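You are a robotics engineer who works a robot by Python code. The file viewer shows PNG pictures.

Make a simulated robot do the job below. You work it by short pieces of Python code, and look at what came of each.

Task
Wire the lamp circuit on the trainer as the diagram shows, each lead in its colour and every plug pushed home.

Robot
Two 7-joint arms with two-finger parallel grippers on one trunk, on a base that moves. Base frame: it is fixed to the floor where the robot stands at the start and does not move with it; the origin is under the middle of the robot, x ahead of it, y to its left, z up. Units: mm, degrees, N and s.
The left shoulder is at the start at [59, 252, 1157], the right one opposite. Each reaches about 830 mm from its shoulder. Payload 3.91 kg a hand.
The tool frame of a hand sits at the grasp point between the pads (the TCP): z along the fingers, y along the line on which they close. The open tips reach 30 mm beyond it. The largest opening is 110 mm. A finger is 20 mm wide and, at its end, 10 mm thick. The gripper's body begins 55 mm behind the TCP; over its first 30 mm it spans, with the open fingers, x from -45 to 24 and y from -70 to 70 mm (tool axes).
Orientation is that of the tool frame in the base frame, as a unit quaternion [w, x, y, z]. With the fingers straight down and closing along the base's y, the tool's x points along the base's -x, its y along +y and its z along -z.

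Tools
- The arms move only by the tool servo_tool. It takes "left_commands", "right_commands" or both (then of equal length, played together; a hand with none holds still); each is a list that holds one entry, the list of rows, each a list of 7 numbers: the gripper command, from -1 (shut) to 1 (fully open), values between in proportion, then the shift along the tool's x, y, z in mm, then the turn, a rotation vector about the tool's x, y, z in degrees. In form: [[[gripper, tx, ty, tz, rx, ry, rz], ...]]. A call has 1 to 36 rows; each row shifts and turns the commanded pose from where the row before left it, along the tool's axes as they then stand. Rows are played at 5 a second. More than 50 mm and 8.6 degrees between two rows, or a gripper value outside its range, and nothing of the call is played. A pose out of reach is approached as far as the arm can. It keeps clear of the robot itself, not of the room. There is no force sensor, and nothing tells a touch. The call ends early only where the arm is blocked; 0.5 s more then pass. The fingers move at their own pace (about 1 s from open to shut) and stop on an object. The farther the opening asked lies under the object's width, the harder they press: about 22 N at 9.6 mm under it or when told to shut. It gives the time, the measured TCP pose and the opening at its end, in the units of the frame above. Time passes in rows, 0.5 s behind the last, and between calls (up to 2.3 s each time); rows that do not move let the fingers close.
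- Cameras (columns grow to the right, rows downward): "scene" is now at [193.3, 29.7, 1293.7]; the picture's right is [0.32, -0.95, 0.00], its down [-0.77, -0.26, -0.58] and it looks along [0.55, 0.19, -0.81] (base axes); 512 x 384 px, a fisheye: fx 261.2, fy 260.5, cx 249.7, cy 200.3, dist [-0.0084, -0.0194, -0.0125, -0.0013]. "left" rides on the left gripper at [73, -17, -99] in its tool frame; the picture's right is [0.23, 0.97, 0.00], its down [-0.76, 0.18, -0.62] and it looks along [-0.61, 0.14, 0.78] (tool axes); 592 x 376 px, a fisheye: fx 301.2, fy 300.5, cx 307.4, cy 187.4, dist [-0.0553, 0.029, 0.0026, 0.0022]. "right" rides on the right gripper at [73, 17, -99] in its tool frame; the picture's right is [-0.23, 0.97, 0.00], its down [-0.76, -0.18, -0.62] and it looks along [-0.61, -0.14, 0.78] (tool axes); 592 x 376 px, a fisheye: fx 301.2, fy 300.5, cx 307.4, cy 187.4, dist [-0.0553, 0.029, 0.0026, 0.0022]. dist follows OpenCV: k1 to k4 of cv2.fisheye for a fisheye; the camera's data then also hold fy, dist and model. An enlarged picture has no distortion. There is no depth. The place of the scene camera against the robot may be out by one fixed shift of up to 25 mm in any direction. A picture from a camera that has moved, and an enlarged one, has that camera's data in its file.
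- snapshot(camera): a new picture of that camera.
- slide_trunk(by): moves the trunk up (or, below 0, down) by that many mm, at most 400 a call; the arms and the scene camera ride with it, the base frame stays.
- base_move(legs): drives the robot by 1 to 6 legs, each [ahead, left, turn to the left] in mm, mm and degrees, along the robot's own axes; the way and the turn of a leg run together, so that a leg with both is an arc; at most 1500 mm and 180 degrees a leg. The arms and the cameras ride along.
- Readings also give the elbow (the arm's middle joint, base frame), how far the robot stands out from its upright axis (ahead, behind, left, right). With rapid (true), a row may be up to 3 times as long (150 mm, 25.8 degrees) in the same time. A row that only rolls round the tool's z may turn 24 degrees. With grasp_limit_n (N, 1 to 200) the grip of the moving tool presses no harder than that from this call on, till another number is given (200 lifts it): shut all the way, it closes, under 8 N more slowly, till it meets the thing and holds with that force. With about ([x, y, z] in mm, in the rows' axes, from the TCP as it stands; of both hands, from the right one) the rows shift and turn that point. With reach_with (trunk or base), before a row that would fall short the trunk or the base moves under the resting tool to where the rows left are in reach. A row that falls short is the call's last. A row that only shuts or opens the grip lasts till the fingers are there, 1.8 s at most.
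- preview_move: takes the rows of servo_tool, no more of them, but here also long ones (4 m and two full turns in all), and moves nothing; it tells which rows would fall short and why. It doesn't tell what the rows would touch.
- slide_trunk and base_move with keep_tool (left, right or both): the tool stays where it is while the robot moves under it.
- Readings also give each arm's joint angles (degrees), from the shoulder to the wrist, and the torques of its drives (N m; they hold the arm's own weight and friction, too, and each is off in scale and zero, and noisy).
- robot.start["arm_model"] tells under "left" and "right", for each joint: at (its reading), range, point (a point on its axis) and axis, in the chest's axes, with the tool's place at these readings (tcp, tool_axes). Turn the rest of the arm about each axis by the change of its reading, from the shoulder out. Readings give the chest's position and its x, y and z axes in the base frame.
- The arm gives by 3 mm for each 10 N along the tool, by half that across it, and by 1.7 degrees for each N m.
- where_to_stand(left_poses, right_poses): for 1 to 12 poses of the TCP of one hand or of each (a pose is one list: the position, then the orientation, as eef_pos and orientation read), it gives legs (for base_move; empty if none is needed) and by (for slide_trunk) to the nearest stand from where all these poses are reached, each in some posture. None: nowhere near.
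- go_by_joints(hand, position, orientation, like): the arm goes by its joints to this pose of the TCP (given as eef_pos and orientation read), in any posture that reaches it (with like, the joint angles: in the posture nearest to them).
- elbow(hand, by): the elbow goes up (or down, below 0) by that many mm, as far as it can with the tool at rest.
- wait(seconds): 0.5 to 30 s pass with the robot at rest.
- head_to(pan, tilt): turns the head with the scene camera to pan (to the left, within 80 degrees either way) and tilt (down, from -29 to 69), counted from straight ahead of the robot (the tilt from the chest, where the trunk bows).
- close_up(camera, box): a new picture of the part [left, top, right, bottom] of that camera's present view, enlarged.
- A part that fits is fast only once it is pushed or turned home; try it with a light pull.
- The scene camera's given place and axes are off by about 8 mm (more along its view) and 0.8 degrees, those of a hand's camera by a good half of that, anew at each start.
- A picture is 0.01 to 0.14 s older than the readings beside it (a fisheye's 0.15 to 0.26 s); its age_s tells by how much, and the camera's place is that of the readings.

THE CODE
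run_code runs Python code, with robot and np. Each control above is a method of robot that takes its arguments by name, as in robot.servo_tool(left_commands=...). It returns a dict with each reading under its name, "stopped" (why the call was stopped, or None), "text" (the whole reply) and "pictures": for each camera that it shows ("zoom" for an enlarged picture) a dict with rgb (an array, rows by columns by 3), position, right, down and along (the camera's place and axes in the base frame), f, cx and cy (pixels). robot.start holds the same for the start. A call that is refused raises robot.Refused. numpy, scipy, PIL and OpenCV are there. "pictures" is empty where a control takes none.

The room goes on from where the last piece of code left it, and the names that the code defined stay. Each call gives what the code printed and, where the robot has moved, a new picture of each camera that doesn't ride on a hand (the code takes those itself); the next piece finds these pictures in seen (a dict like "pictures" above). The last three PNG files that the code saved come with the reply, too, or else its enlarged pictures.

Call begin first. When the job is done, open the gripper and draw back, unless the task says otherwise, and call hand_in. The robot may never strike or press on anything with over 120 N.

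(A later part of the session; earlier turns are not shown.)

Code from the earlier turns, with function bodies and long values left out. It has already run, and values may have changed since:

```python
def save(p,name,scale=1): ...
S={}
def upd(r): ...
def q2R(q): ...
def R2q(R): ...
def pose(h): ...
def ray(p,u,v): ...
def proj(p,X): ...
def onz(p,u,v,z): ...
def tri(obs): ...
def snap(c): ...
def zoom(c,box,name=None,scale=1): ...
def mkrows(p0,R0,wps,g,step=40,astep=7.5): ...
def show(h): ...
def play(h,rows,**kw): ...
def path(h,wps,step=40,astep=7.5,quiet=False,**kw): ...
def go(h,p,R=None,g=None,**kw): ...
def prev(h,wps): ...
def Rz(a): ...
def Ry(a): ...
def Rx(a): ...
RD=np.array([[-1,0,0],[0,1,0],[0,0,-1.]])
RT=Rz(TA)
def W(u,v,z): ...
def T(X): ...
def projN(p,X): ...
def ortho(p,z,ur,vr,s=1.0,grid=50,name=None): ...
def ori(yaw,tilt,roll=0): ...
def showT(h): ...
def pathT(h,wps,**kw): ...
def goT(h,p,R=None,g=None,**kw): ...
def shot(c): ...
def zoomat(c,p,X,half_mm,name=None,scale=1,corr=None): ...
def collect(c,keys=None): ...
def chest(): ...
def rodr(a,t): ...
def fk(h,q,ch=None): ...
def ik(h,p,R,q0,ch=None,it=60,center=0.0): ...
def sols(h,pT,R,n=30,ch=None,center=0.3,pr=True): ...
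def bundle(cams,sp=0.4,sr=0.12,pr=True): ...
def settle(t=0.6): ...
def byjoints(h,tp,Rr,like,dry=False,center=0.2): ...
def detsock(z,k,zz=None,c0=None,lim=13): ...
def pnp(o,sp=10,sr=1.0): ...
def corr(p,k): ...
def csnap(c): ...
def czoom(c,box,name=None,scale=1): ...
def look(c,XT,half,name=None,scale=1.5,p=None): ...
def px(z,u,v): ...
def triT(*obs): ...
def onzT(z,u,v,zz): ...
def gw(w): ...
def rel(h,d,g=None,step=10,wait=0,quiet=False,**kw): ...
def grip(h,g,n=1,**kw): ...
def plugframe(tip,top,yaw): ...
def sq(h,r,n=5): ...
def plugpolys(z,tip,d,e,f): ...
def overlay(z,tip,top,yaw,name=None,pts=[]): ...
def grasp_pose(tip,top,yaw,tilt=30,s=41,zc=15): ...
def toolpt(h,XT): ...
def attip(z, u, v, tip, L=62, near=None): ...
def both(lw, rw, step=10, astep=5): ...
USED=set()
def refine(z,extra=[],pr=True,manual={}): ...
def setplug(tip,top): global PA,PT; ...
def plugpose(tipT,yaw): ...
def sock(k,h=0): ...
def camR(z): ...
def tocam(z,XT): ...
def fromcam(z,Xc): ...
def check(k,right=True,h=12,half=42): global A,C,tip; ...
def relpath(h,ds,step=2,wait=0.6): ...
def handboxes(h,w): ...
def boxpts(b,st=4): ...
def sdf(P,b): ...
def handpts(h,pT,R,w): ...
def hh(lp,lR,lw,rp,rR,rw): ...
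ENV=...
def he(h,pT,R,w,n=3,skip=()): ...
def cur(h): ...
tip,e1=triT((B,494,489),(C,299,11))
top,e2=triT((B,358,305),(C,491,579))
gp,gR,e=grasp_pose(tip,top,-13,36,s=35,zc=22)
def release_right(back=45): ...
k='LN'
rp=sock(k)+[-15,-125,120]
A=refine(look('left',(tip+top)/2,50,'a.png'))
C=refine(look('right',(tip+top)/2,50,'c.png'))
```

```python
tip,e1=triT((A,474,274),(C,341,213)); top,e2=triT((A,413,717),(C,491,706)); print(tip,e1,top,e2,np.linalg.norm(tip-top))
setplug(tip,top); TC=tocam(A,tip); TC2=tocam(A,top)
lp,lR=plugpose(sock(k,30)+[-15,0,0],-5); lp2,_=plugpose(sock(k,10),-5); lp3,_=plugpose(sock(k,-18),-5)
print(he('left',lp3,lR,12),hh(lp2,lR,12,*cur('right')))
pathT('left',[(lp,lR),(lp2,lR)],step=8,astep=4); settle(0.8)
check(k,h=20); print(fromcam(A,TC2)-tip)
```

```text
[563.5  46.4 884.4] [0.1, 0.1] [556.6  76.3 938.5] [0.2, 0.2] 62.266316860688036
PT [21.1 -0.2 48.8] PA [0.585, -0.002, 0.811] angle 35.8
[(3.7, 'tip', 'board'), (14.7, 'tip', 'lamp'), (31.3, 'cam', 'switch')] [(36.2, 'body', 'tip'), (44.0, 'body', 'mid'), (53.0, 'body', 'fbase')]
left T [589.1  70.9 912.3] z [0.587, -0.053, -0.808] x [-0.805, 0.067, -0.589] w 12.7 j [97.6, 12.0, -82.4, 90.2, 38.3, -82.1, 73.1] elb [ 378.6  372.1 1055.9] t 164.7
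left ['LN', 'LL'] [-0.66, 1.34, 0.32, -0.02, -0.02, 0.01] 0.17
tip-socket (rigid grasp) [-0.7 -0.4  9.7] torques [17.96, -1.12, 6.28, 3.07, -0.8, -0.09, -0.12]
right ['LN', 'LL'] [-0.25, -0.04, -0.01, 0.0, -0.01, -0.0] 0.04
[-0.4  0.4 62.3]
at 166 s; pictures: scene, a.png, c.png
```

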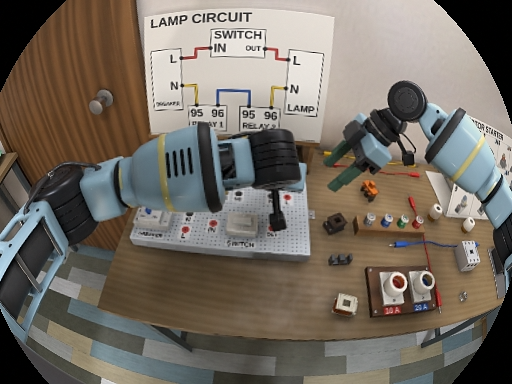

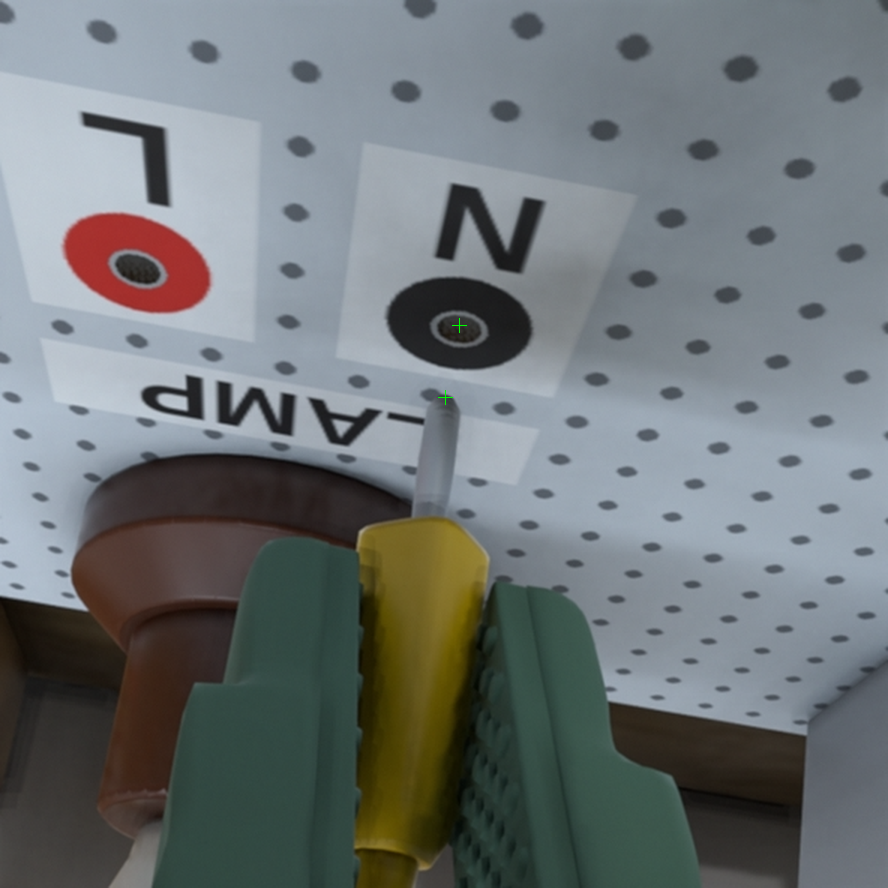

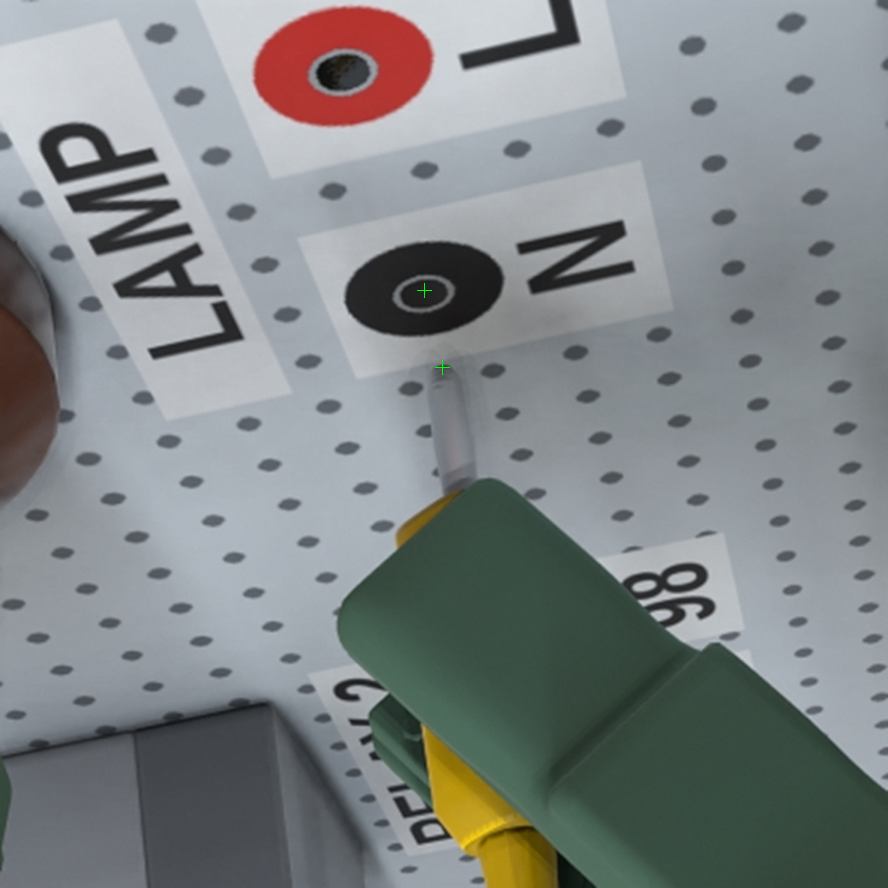

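```python
def enter(k):
    d=sock(k,3)-tip; relpath('left',[(d[0],d[1],d[2]/2),(0,0,d[2]/2)],step=3); check(k,right=False)
    d=sock(k,2)-tip
    if np.hypot(d[0],d[1])>0.8:
        relpath('left',[d]); check(k,right=False); d=sock(k,1.5)-tip
        if np.hypot(d[0],d[1])>0.8: print('not aligned'); return
    relpath('left',[d,(0,0,-7)]); check(k)
enter(k)
```

```text
left T [589.3  70.4 905.2] z [0.585, -0.052, -0.809] x [-0.806, 0.065, -0.588] w 12.7 j [97.0, 12.0, -82.7, 89.7, 37.8, -81.5, 73.0] elb [ 374.1  373.6 1052.8] t 167.2
left ['LL'] [0.94, 0.54, 0.35, -0.01, 0.02, 0.0] 0.04
tip-socket (rigid grasp) [-0.3 -0.1  3.6] torques [18.21, -1.38, 6.24, 3.2, -0.83, -0.07, -0.13]
left T [589.9  71.3 897.1] z [0.584, -0.052, -0.81] x [-0.808, 0.065, -0.586] w 12.7 j [96.3, 11.9, -82.9, 89.1, 37.3, -80.9, 73.0] elb [ 377.3  371.8 1045.9] t 169.1
left ['LL'] [-0.71, -0.96, -0.41, 0.02, -0.01, -0.0] 0.05
tip-socket (rigid grasp) [ 0.1  0.1 -4.4] torques [18.46, -1.68, 6.61, 2.53, -1.23, 0.14, -0.13]
right ['LL'] [-0.22, -0.13, -0.05, 0.0, -0.01, -0.0] 0.02
at 169 s; pictures: scene, a.png, c.png
```

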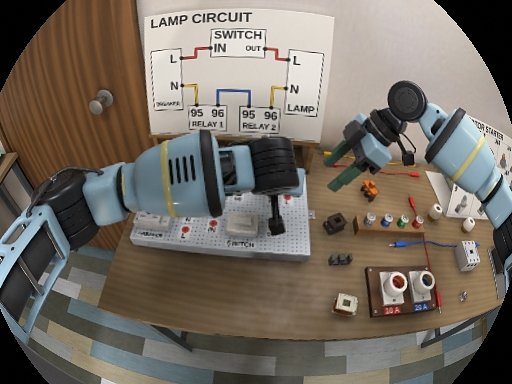

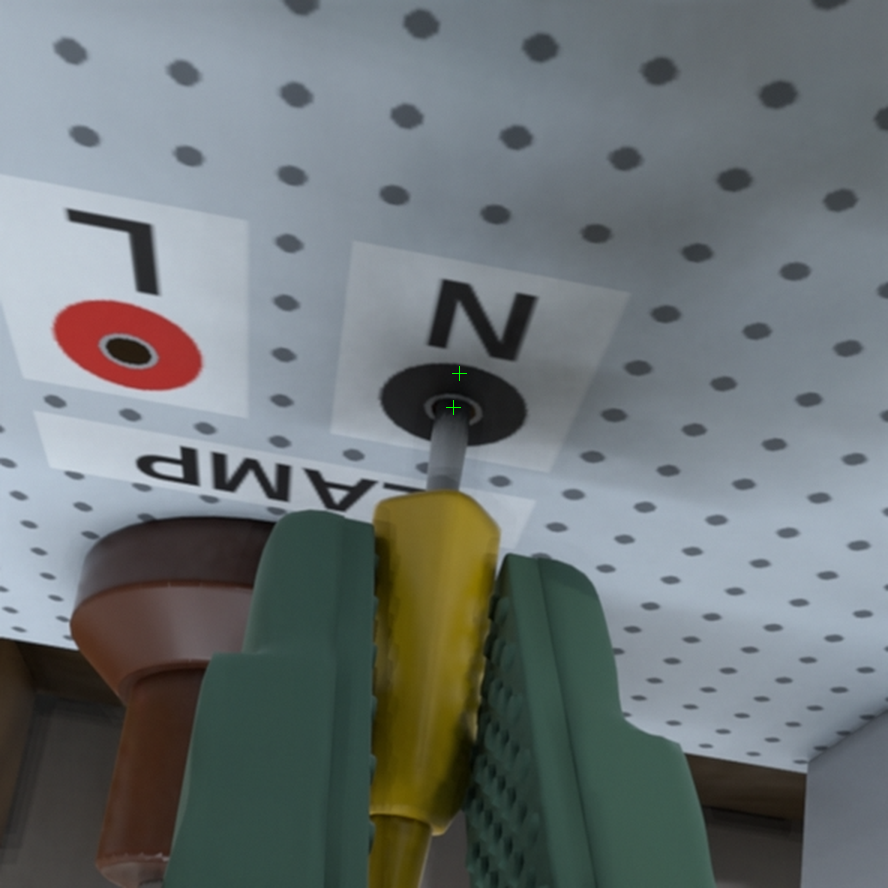

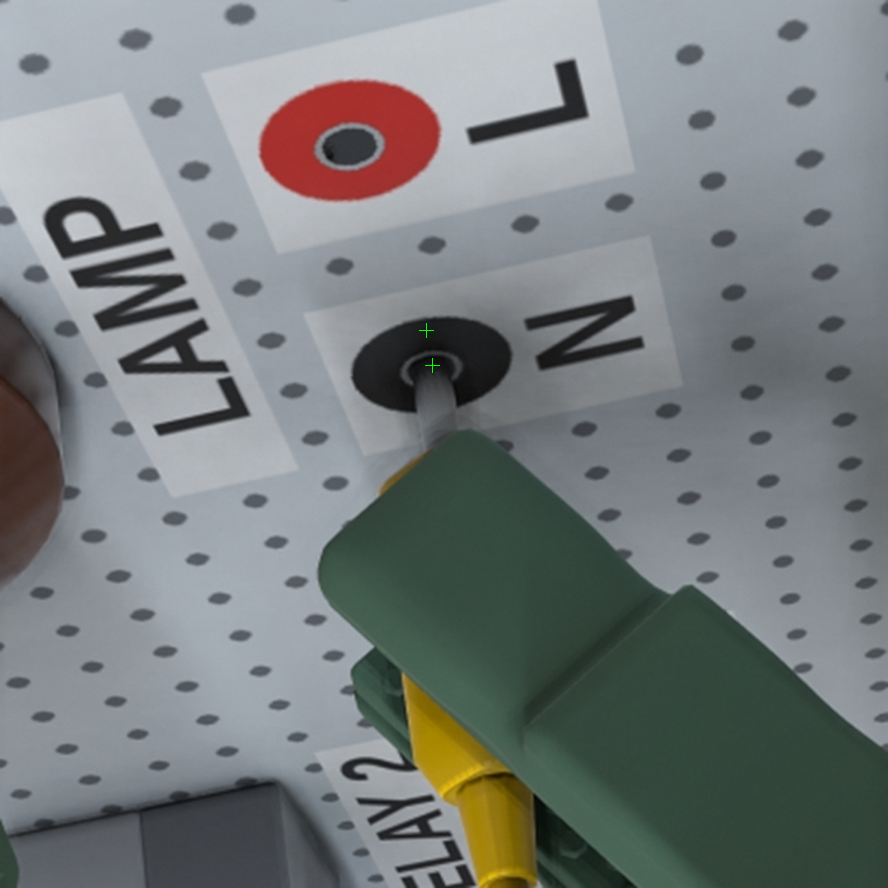

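```python
relpath('left',[(0,0,-7),(0.8,0,-10)],step=2); check(k,right=False); print(S['left_gripper_width'])
relpath('left',[(0.4,0,-4)],step=1.5); check(k,right=False)
relpath('left',[(0.3,0,-2.5)],step=1.5); check(k)
```

```text
left T [588.9  71.5 885. ] z [0.587, -0.053, -0.808] x [-0.805, 0.067, -0.589] w 12.7 j [95.4, 11.8, -84.4, 88.1, 36.3, -79.0, 73.7] elb [ 374.6  371.8 1043.7] t 172.1
left ['LL'] [-0.49, -0.34, -0.19, 0.01, -0.01, -0.0] 0.02
tip-socket (rigid grasp) [ -0.3   0.1 -16.5] torques [14.6, -0.7, 4.01, 1.43, -0.69, 0.24, -0.09]
12.7
left T [588.8  71.  883.1] z [0.59, -0.054, -0.805] x [-0.803, 0.066, -0.593] w 12.7 j [95.2, 11.8, -84.5, 88.0, 35.9, -78.8, 73.8] elb [ 371.7  372.7 1042.7] t 173.4
left ['LL'] [1.21, 0.02, 0.21, -0.0, 0.02, 0.0] 0.03
tip-socket (rigid grasp) [  0.3  -0.  -18.2] torques [12.18, -0.74, 2.23, 0.91, -0.06, 0.24, -0.08]
left T [589.1  70.8 882.9] z [0.594, -0.053, -0.803] x [-0.8, 0.066, -0.597] w 12.7 j [95.1, 11.8, -84.5, 88.0, 35.5, -78.7, 73.9] elb [ 371.6  372.5 1039.8] t 174.6
left ['LL'] [0.82, -0.1, 0.13, 0.0, 0.01, 0.0] 0.02
tip-socket (rigid grasp) [  0.8  -0.2 -18.5] torques [10.25, -0.76, 1.16, 0.8, 0.43, 0.23, -0.08]
right ['LL'] [0.45, -0.49, -0.13, 0.02, 0.01, 0.01] 0.02
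at 175 s; pictures: scene, a.png, c.png
```

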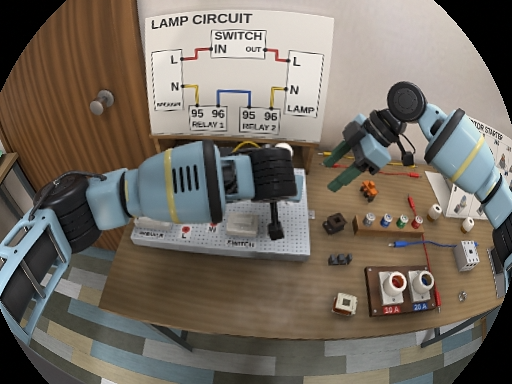

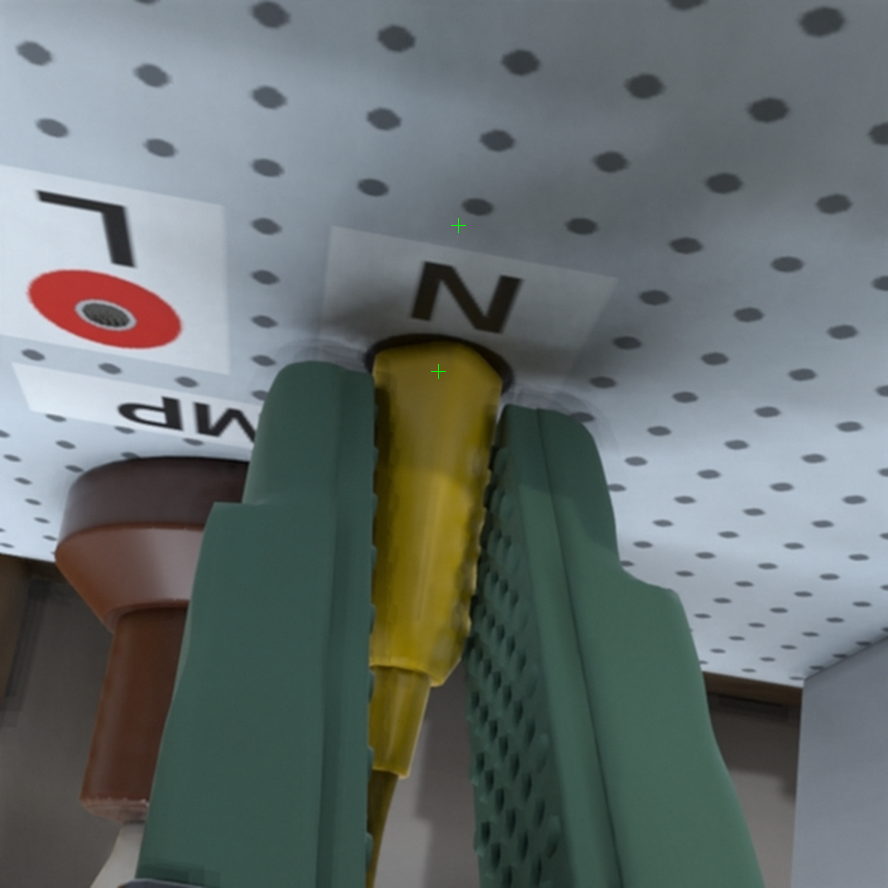

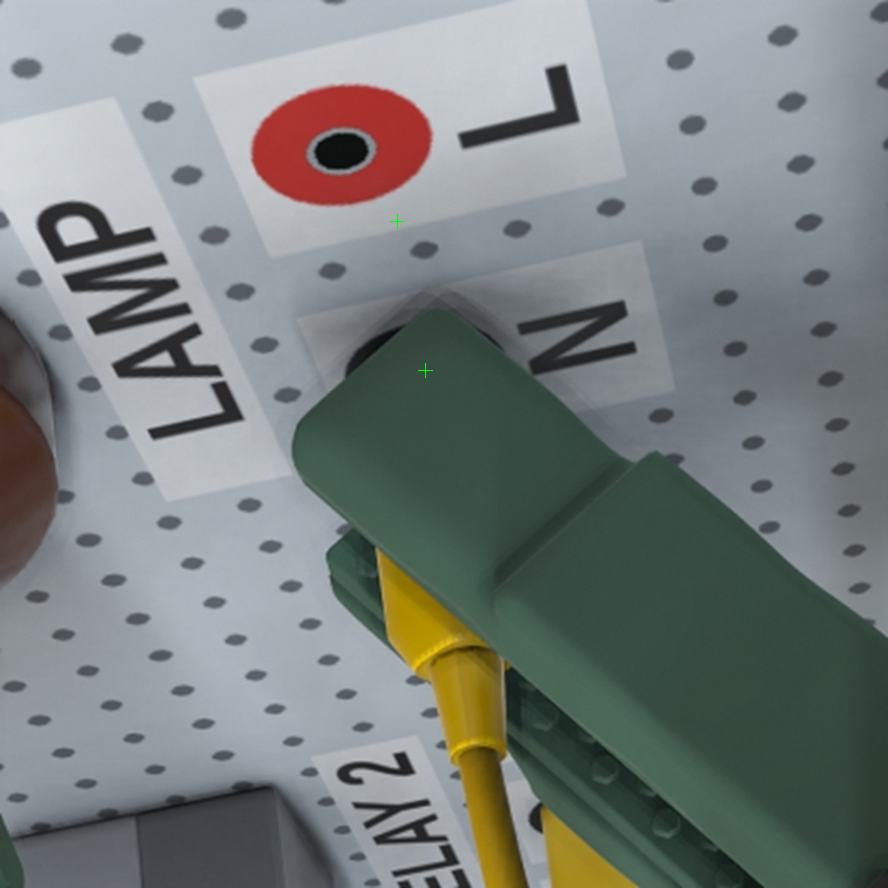

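```python
def letgo(k,up=8.5,w=22,out=[(-15,0,15),(-35,0,20)],yaw=0):
    global A,C
    relpath('left',[(-1.4,0,up)],step=3)
    grip('left',gw(w),2)
    relpath('left',out,step=8); USED.add(k)
    A=refine(look('left',sock(k,20),50)); C=refine(look('right',sock(k,20),50))
    overlay(A,sock(k,-18),sock(k,44),yaw,'a.png'); overlay(C,sock(k,-18),sock(k,44),yaw,'c.png')
letgo(k,yaw=23)
pathT('left',[((490,100,970),ori(-10,33)),((450,300,1000),ori(-20,30),gw(60))],step=25); settle()
B=look('scene',(590,130,900),150,'b.png',2)
```

```text
left T [590.4  70.6 883.6] z [0.589, -0.054, -0.806] x [-0.804, 0.066, -0.591] w 12.7 j [95.1, 11.8, -84.3, 88.0, 36.0, -78.9, 73.6] elb [ 372.2  372.4 1045.6] t 176.0
width 21.6
left T [541.6  71.4 917.4] z [0.587, -0.049, -0.808] x [-0.805, 0.072, -0.589] w 21.6 j [96.8, 14.0, -83.6, 100.7, 37.3, -88.5, 78.9] elb [ 376.   385.2 1051.1] t 179.7
left ['LL'] [-0.15, -0.69, -0.2, 0.02, -0.0, 0.0] 0.03
right ['LL'] [-0.28, 0.49, 0.13, -0.02, -0.01, -0.0] 0.02
left T [448.9 300.9 998.6] z [0.466, -0.176, -0.867] x [-0.815, 0.294, -0.499] w 59.7 j [98.5, 61.8, -68.6, 135.4, 65.8, -81.2, 52.0] elb [ 240.5  614.6 1109.6] t 182.8
at 183 s; pictures: scene, a.png, c.png, b.png
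```

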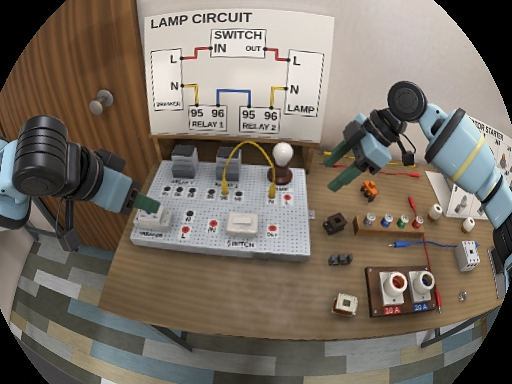

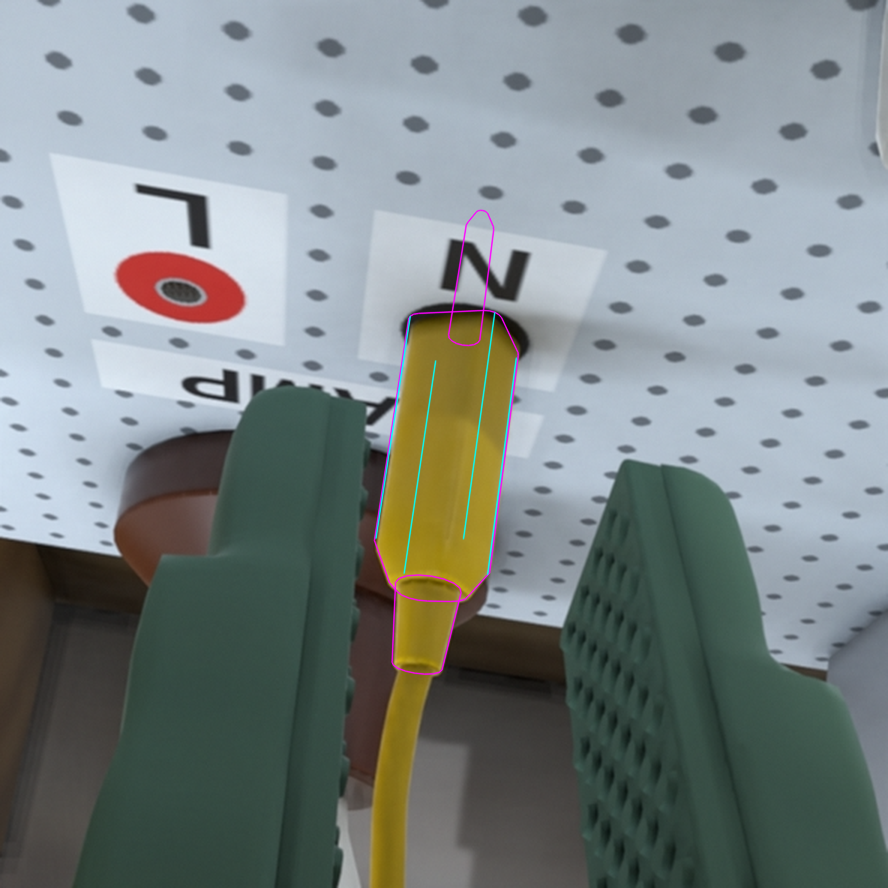

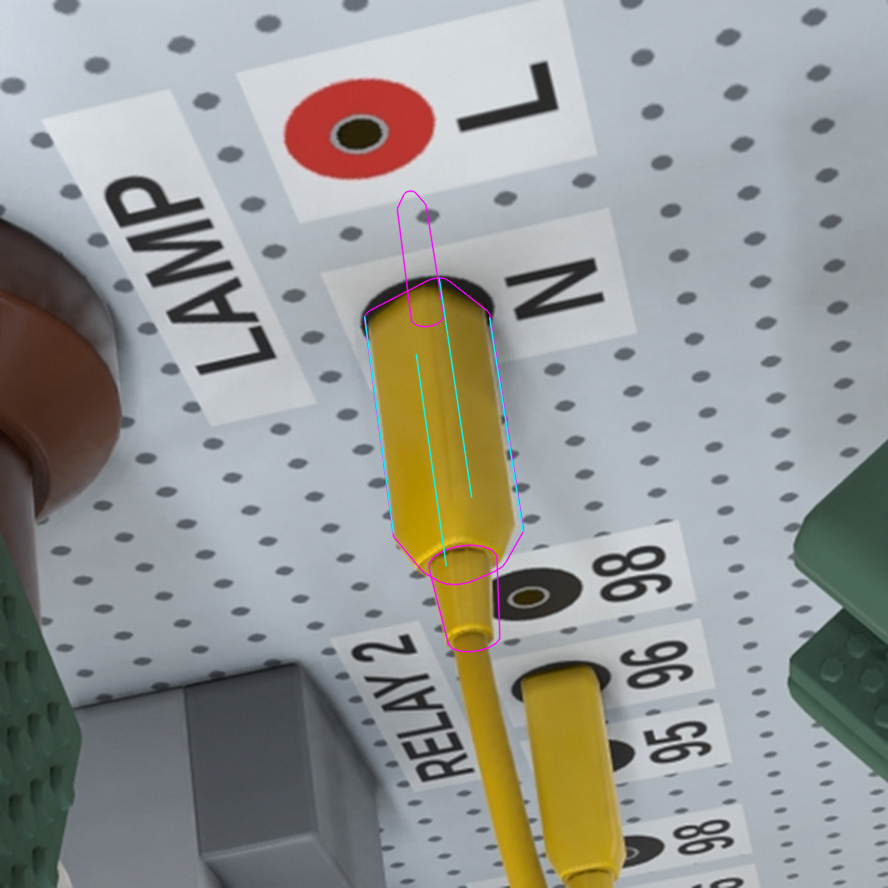

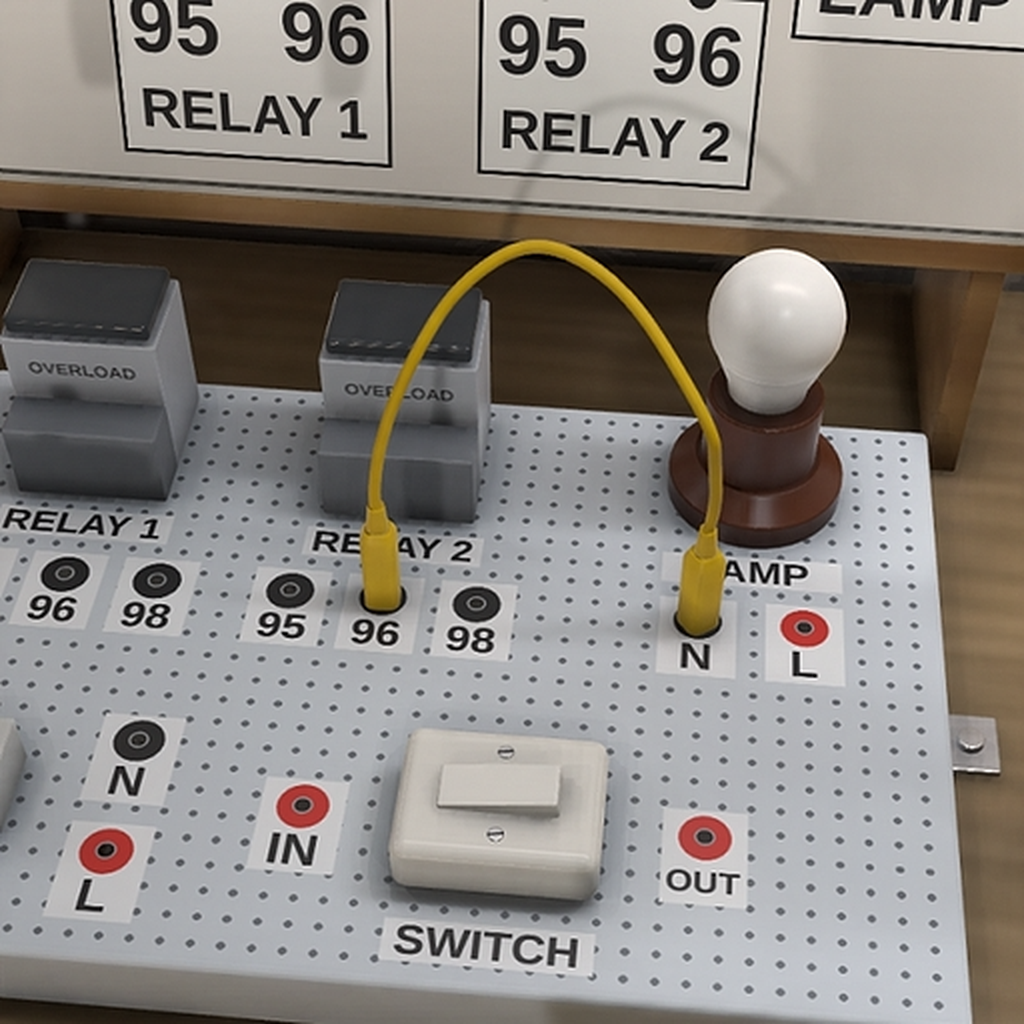

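```python
ENV['archY1']=[(592,612),(62,184),(893,990)]
pathT('right',[((540,-120,990),ori(90,15),gw(13)),((502,-400,950),ori(90,0))],step=25); settle()
pr_=csnap('right'); A=look('right',(490,-440,840),75,'a.png',p=pr_); ortho(pr_,824,(400,620),(-520,-200),3,grid=20,name='o.png')
goT('right',(501,-216,915),ori(90,0),step=25); settle()
C=look('right',(503,-225,827),45,'c.png')
```

```text
right T [ 500.1 -401.   948.6] z [0.004, 0.001, -1.0] x [-0.005, -1.0, -0.001] w 13.2 j [103.5, 70.0, -77.1, 89.6, 86.0, -91.6, -70.6] elb [ 198.6 -471.9 1129.3] t 187.0
right T [ 501.4 -215.   915.4] z [0.003, -0.001, -1.0] x [0.002, -1.0, 0.001] w 13.2 j [102.8, 54.2, -81.4, 102.9, 82.3, -90.0, -42.0] elb [ 274.9 -422.8 1109.1] t 189.6
at 190 s; pictures: scene, a.png, o.png, c.png
```

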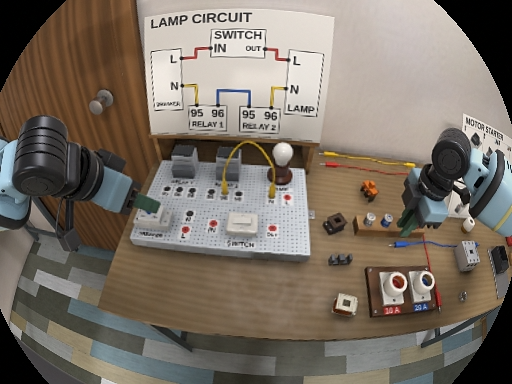

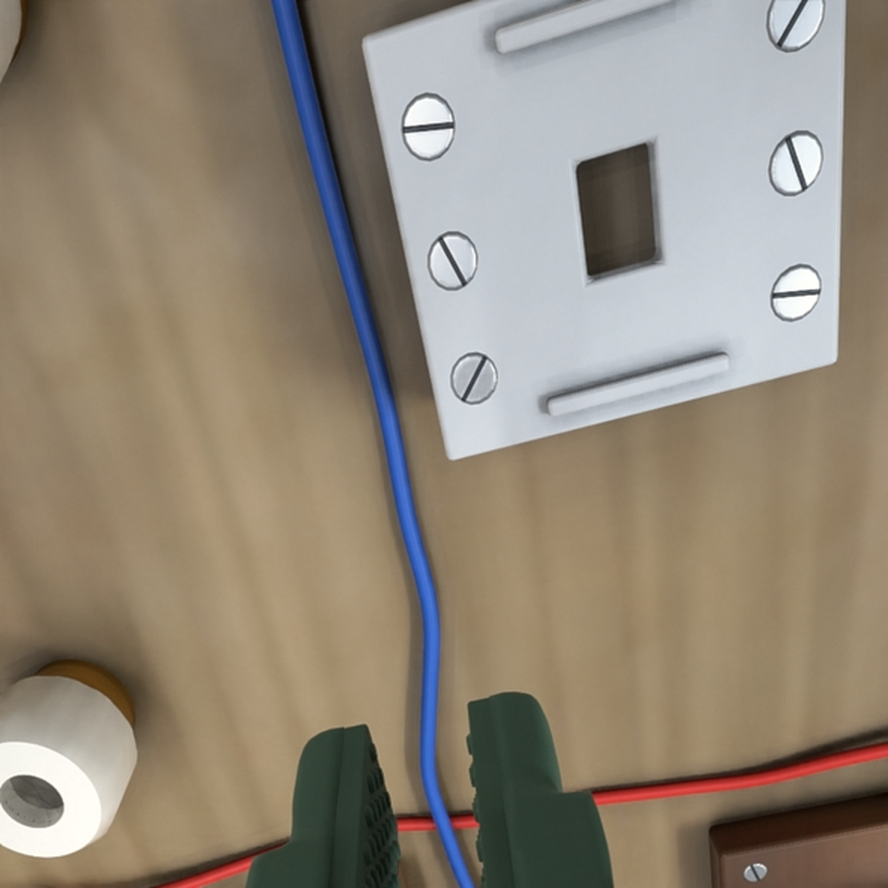

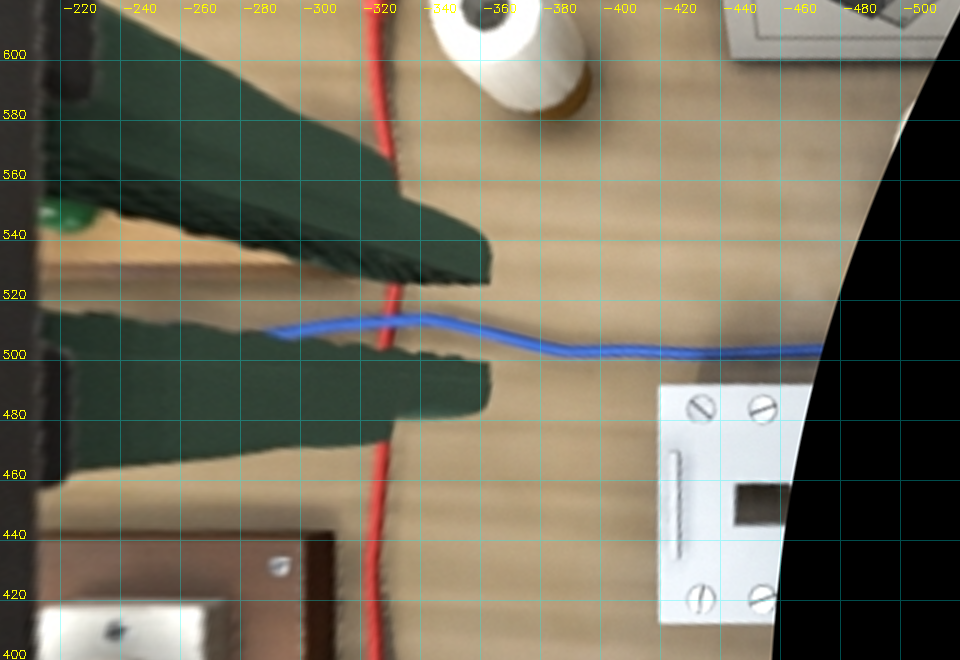

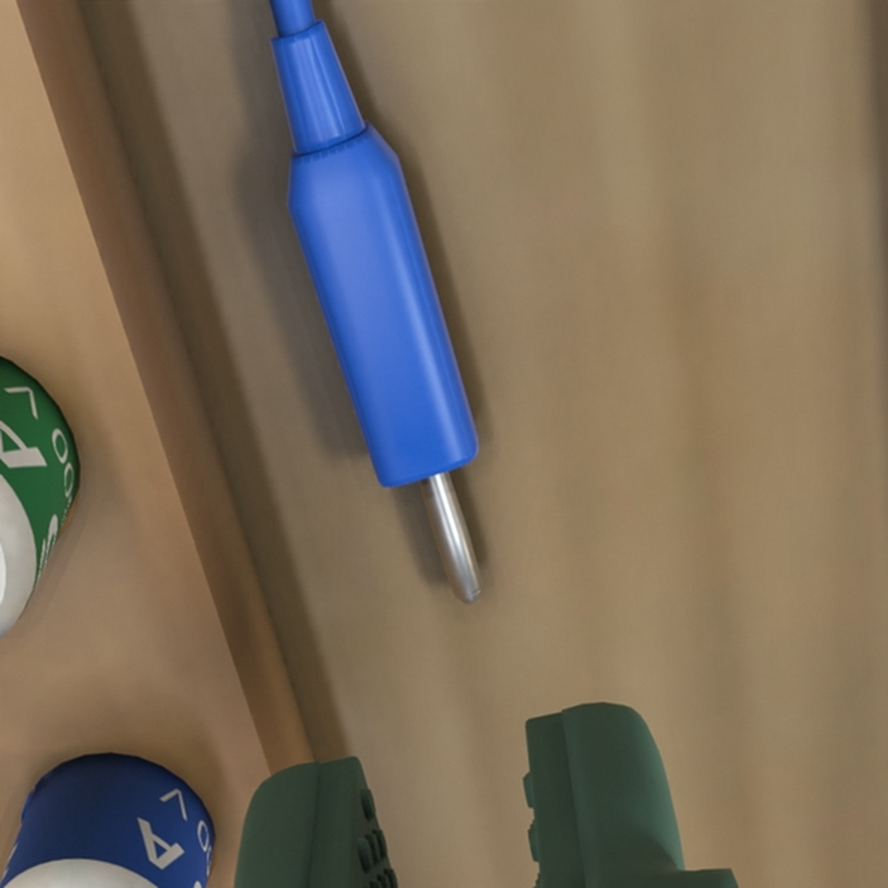

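```python
def tcp_for(tipT,R,z=30): return np.array(tipT,float)-T(R[:,2])*z
print(onzT(C,471,599,827.2),onzT(C,298,29,827.2))
ENV['rack']=[(525.5,570),(-320,-125),(821,848.5)]; ENV['fuses']=[(534,558),(-303,-141),(848,877)]; ENV['contactor']=[(420,491),(-490,-420),(821,880)]
Rb=RT@Ry(-6)@Rz(90)@RD
tp=tcp_for((500.8,-215.5,823.7),Rb); print(he('right',tp,Rb,13),he('right',tp+[0,80,0],Rb,4))
goT('right',tp+[0,0,35],Rb,step=12); settle()
goT('right',tp,Rb,step=6); settle()
C=look('right',(503,-225,827),40,'c.png'); print(S['right_joint torques'])
```

```text
[ 502.4 -212.1  827.2] [ 506.6 -273.3  827.2]
[(0.8, 'tip', 'table'), (4.4, 'mid', 'rack'), (8.0, 'fbase', 'fuses')] [(1.2, 'tip', 'table'), (8.9, 'mid', 'rack'), (12.5, 'fbase', 'fuses')]
right T [ 498.1 -215.9  889. ] z [0.105, -0.001, -0.995] x [0.001, -1.0, 0.001] w 13.2 j [99.1, 56.7, -82.2, 107.4, 75.3, -83.3, -39.5] elb [ 261.2 -431.7 1096.7] t 191.2
right T [ 496.  -214.1  852.6] z [0.104, 0.0, -0.995] x [0.001, -1.0, -0.0] w 13.2 j [97.0, 56.0, -85.2, 105.9, 72.7, -78.9, -39.2] elb [ 261.4 -431.2 1085.3] t 193.2
[15.39, 3.62, 5.88, 2.27, -0.21, 0.13, -0.24]
at 194 s; pictures: scene, c.png
```

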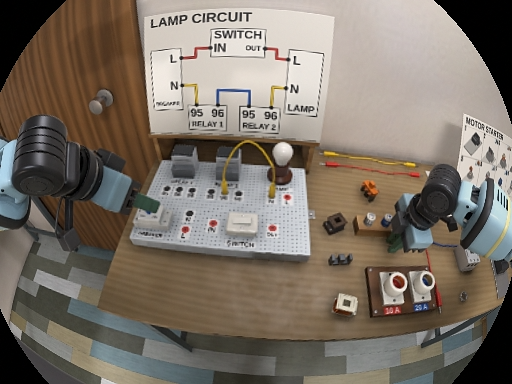

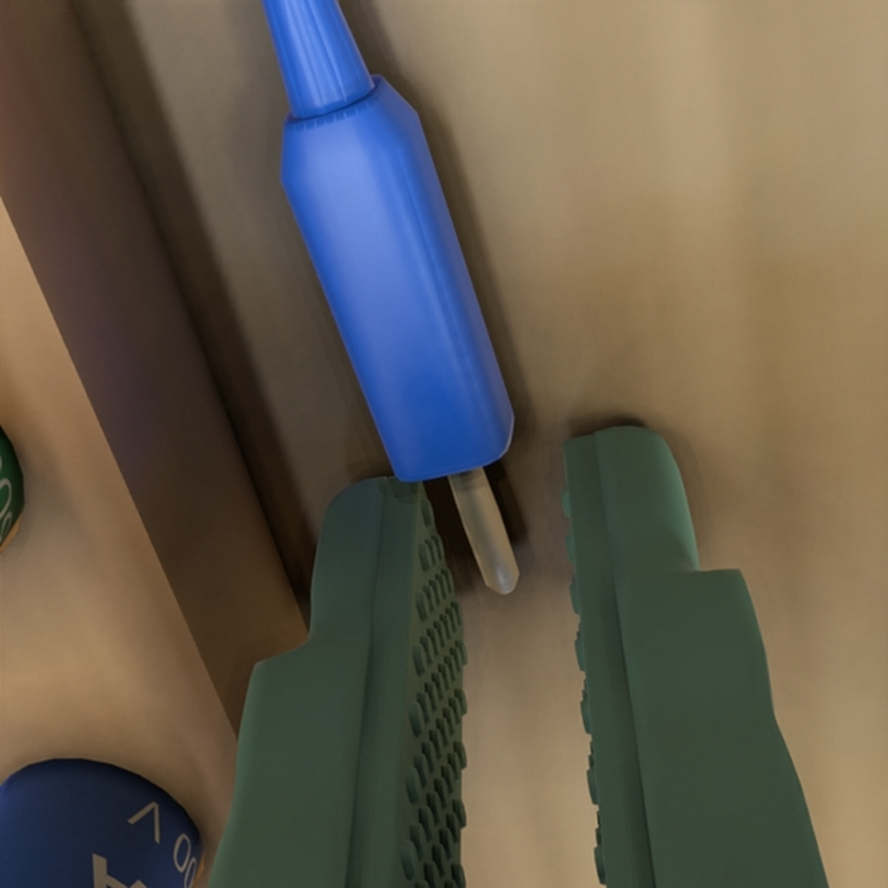

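```python
grip('right',-1,3)
relpath('right',[(0,0,2),(1,80,0),(0,0,-2)],step=4)
C=look('right',(503,-150,827),40,'c.png')
grip('right',gw(13),2)
relpath('right',[(-3,0,30),(-4,0,70)],step=12)
goT('right',(502,-392,935),ori(90,0),gw(20),step=25); settle()
pr_=csnap('right'); A=look('right',(502,-405,825),55,'a.png',p=pr_); ortho(A,824,(470,530),(-450,-350),8,grid=10,name='o.png');
```

```text
width 2.7
right T [ 497.  -137.   853.9] z [0.104, 0.0, -0.995] x [0.001, -1.0, -0.0] w 2.7 j [96.6, 45.5, -84.7, 106.1, 70.0, -82.8, -29.2] elb [ 302.1 -387.7 1072.7] t 200.4
width 12.7
right T [ 489.  -136.1  952. ] z [0.104, 0.0, -0.995] x [0.001, -1.0, -0.0] w 12.7 j [105.5, 47.2, -79.6, 111.1, 79.7, -92.6, -27.4] elb [ 303.7 -396.7 1115.6] t 204.1
right T [ 502.3 -394.7  936.6] z [-0.001, 0.004, -1.0] x [0.005, -1.0, -0.004] w 19.8 j [103.5, 69.2, -78.8, 89.7, 86.2, -90.0, -70.2] elb [ 202.4 -474.8 1127.5] t 206.7
at 207 s; pictures: scene, c.png, a.png, o.png
```

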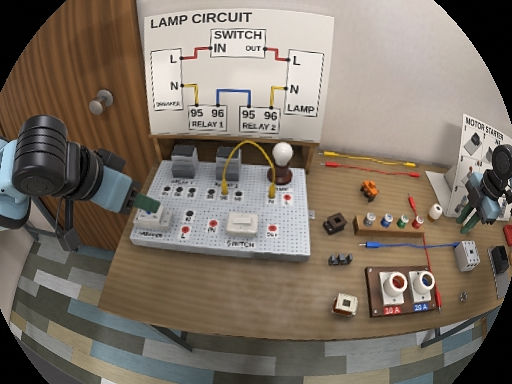

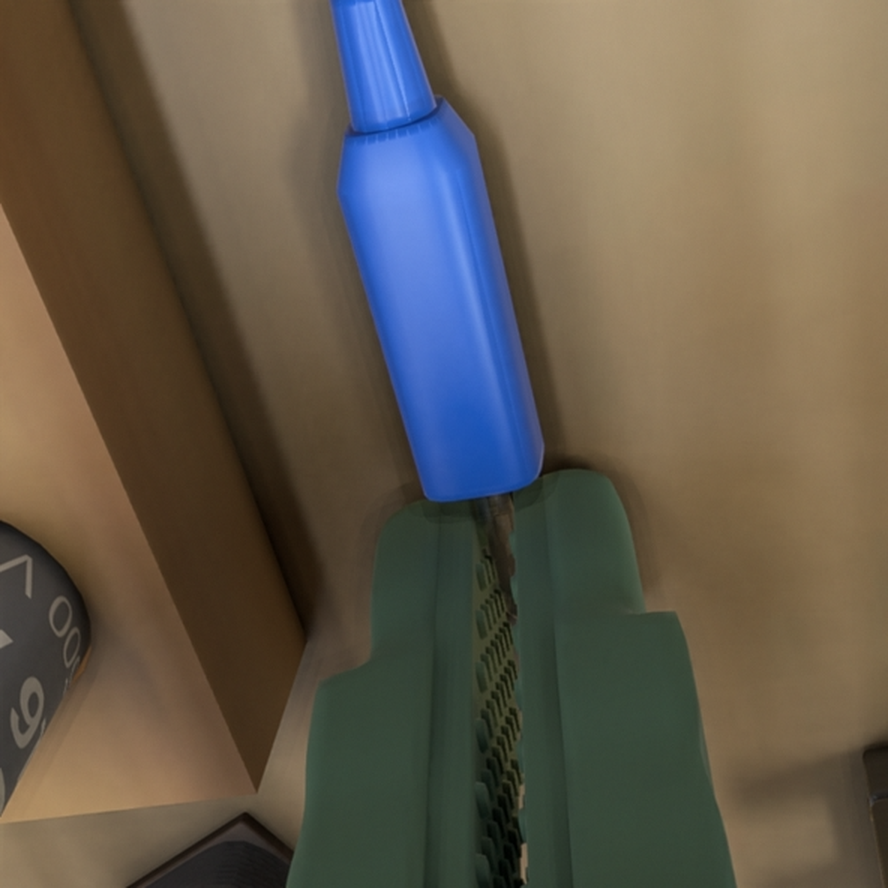

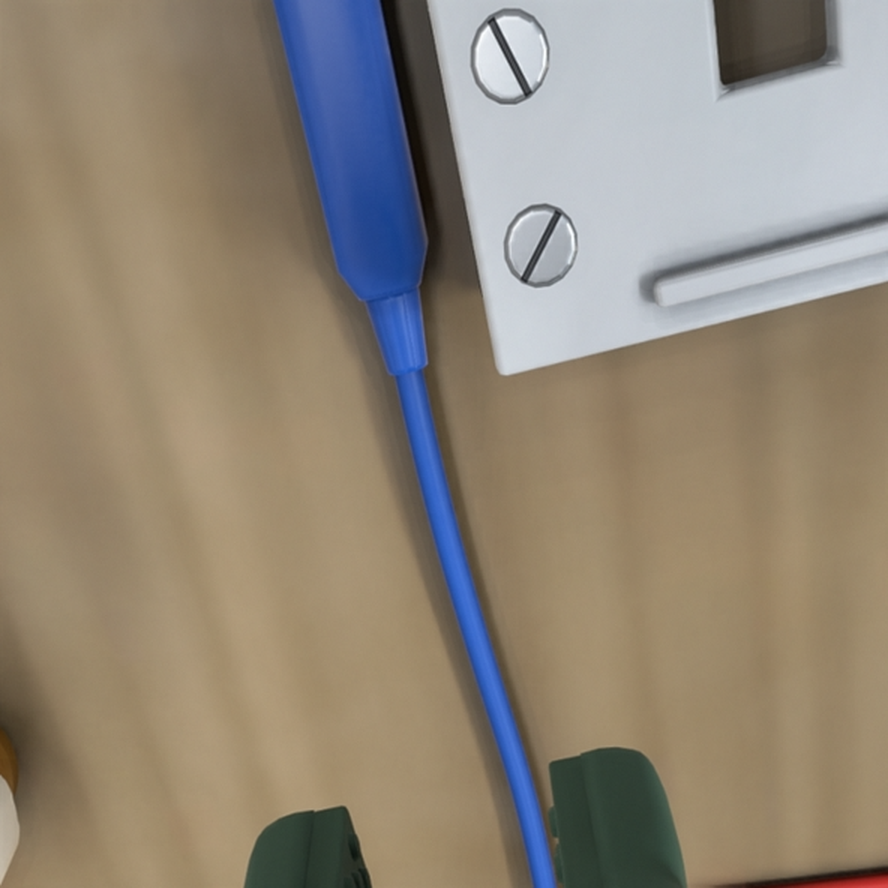

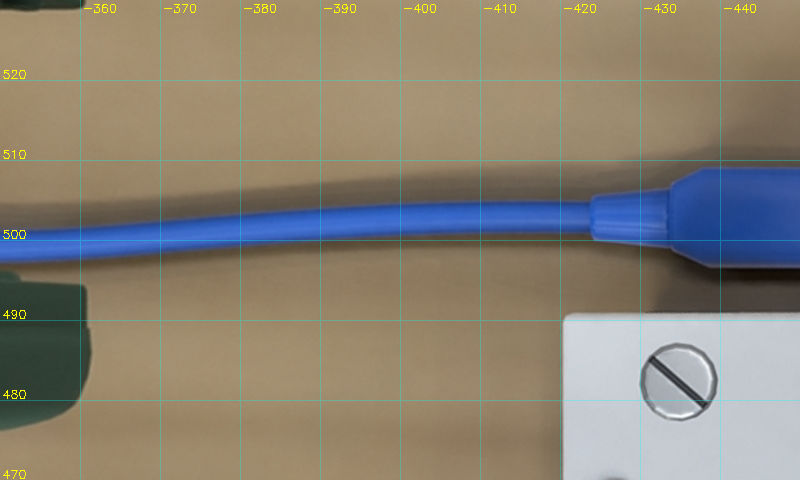

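```python
tp=np.array([502.3,-392,851.5]); print(he('right',tp,ori(90,0),20))
goT('right',tp+[0,0,15],ori(90,0),step=15); settle()
goT('right',tp,ori(90,0),step=5); settle(); print(S['right_joint torques'])
A=look('right',(502,-400,825),35,'a.png')
grip('right',-1,3)
relpath('right',[(3,3,25),(0,5,45)],step=6)
C=look('right',(502,-400,885),60,'c.png')
```

```text
[(0.3, 'tip', 'table'), (16.0, 'fbase', 'contactor'), (34.5, 'body', 'cap1')]
right T [ 503.  -390.   865.3] z [0.001, -0.004, -1.0] x [-0.005, -1.0, 0.004] w 19.8 j [96.0, 67.2, -80.6, 87.7, 82.7, -81.5, -69.3] elb [ 207.4 -466.6 1106.7] t 208.6
right T [ 501.3 -391.5  849.7] z [-0.001, 0.004, -1.0] x [0.005, -1.0, -0.004] w 19.8 j [96.5, 67.1, -83.6, 86.7, 83.6, -78.5, -70.4] elb [ 209.6 -467.4 1101. ] t 210.3
[14.19, 5.26, 5.82, 1.48, -0.16, 0.08, -0.22]
width 3.1
right T [ 504.4 -385.2  919.5] z [-0.001, 0.004, -1.0] x [0.005, -1.0, -0.004] w 3.1 j [102.0, 68.1, -79.4, 89.9, 85.4, -88.1, -68.9] elb [ 208.1 -467.3 1123.7] t 215.5
at 215 s; pictures: scene, a.png, c.png
```

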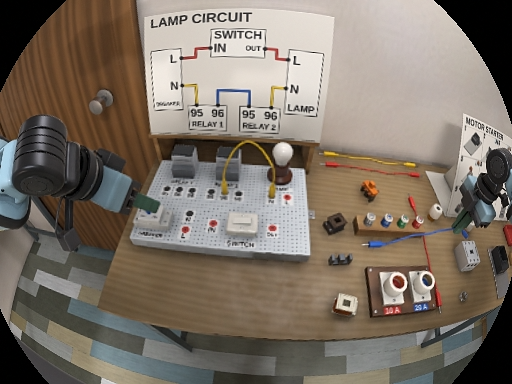

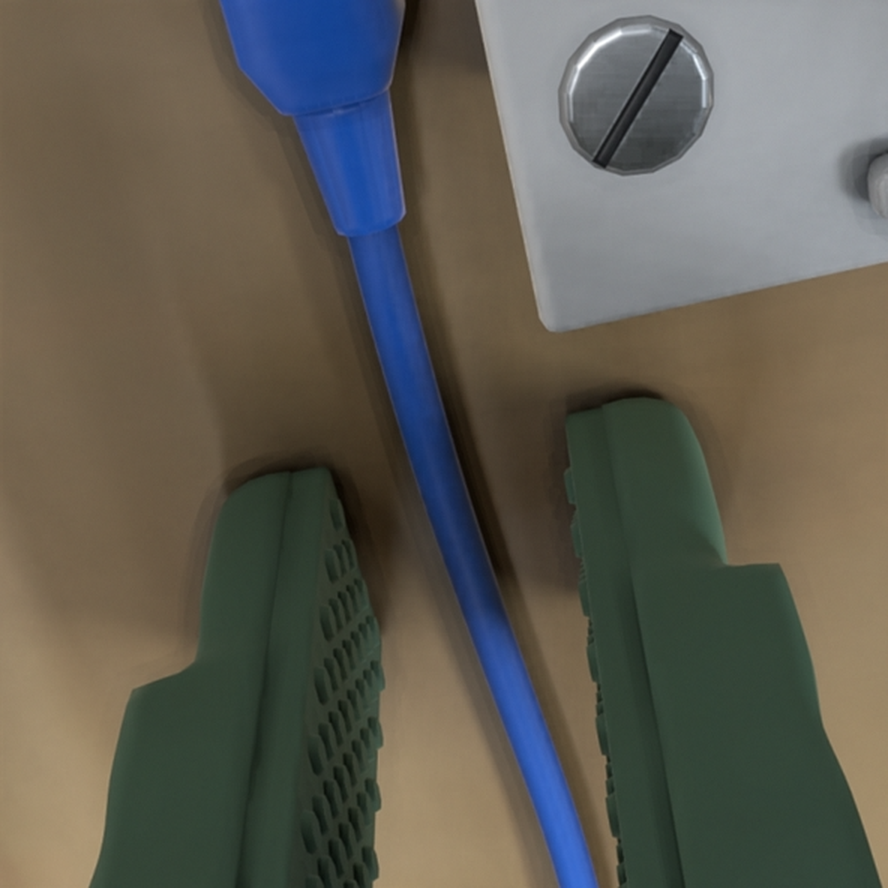

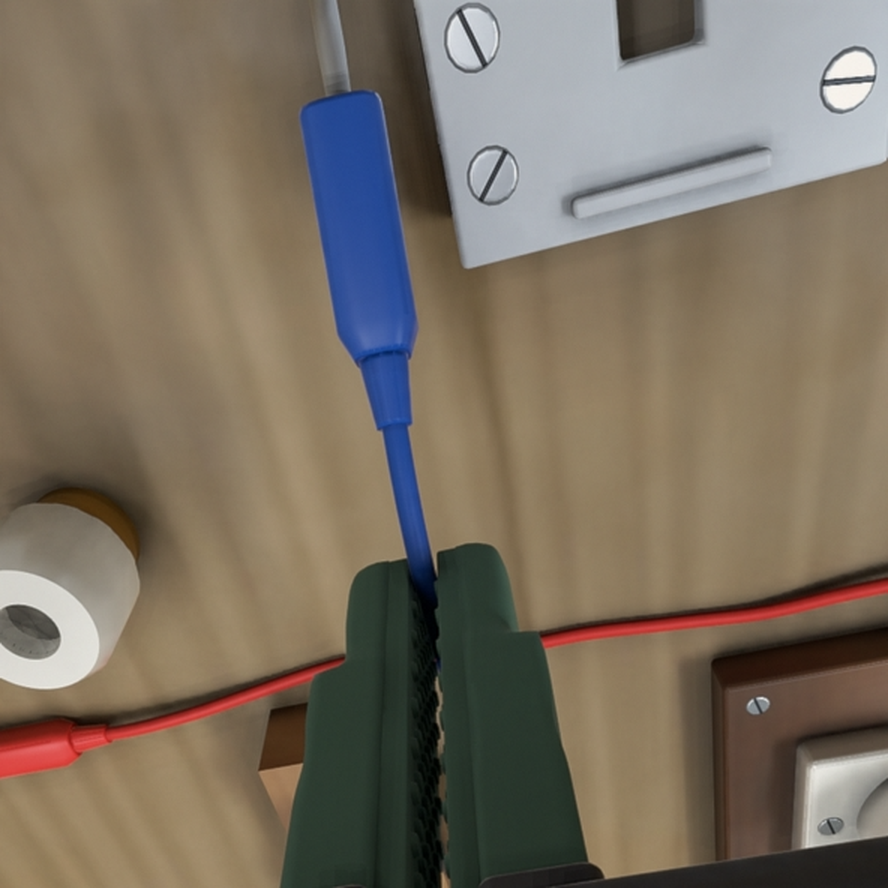

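```python
pathT('right',[((494,-355,1000),ori(90,5)),((488,-295,1070),ori(90,15)),((486,-255,1120),ori(90,25)),((486,-250,1160),ori(90,30))],step=8); settle(1.5)
B=look('scene',(490,-220,950),150,'b.png',1.5)
```

```text
right T [ 488.9 -248.3 1160.7] z [-0.003, 0.498, -0.867] x [-0.006, -0.867, -0.497] w 3.1 j [118.2, 61.3, -63.4, 90.5, 118.1, -102.0, -50.3] elb [ 241.  -450.8 1174.8] t 223.9
at 225 s; pictures: scene, b.png
```

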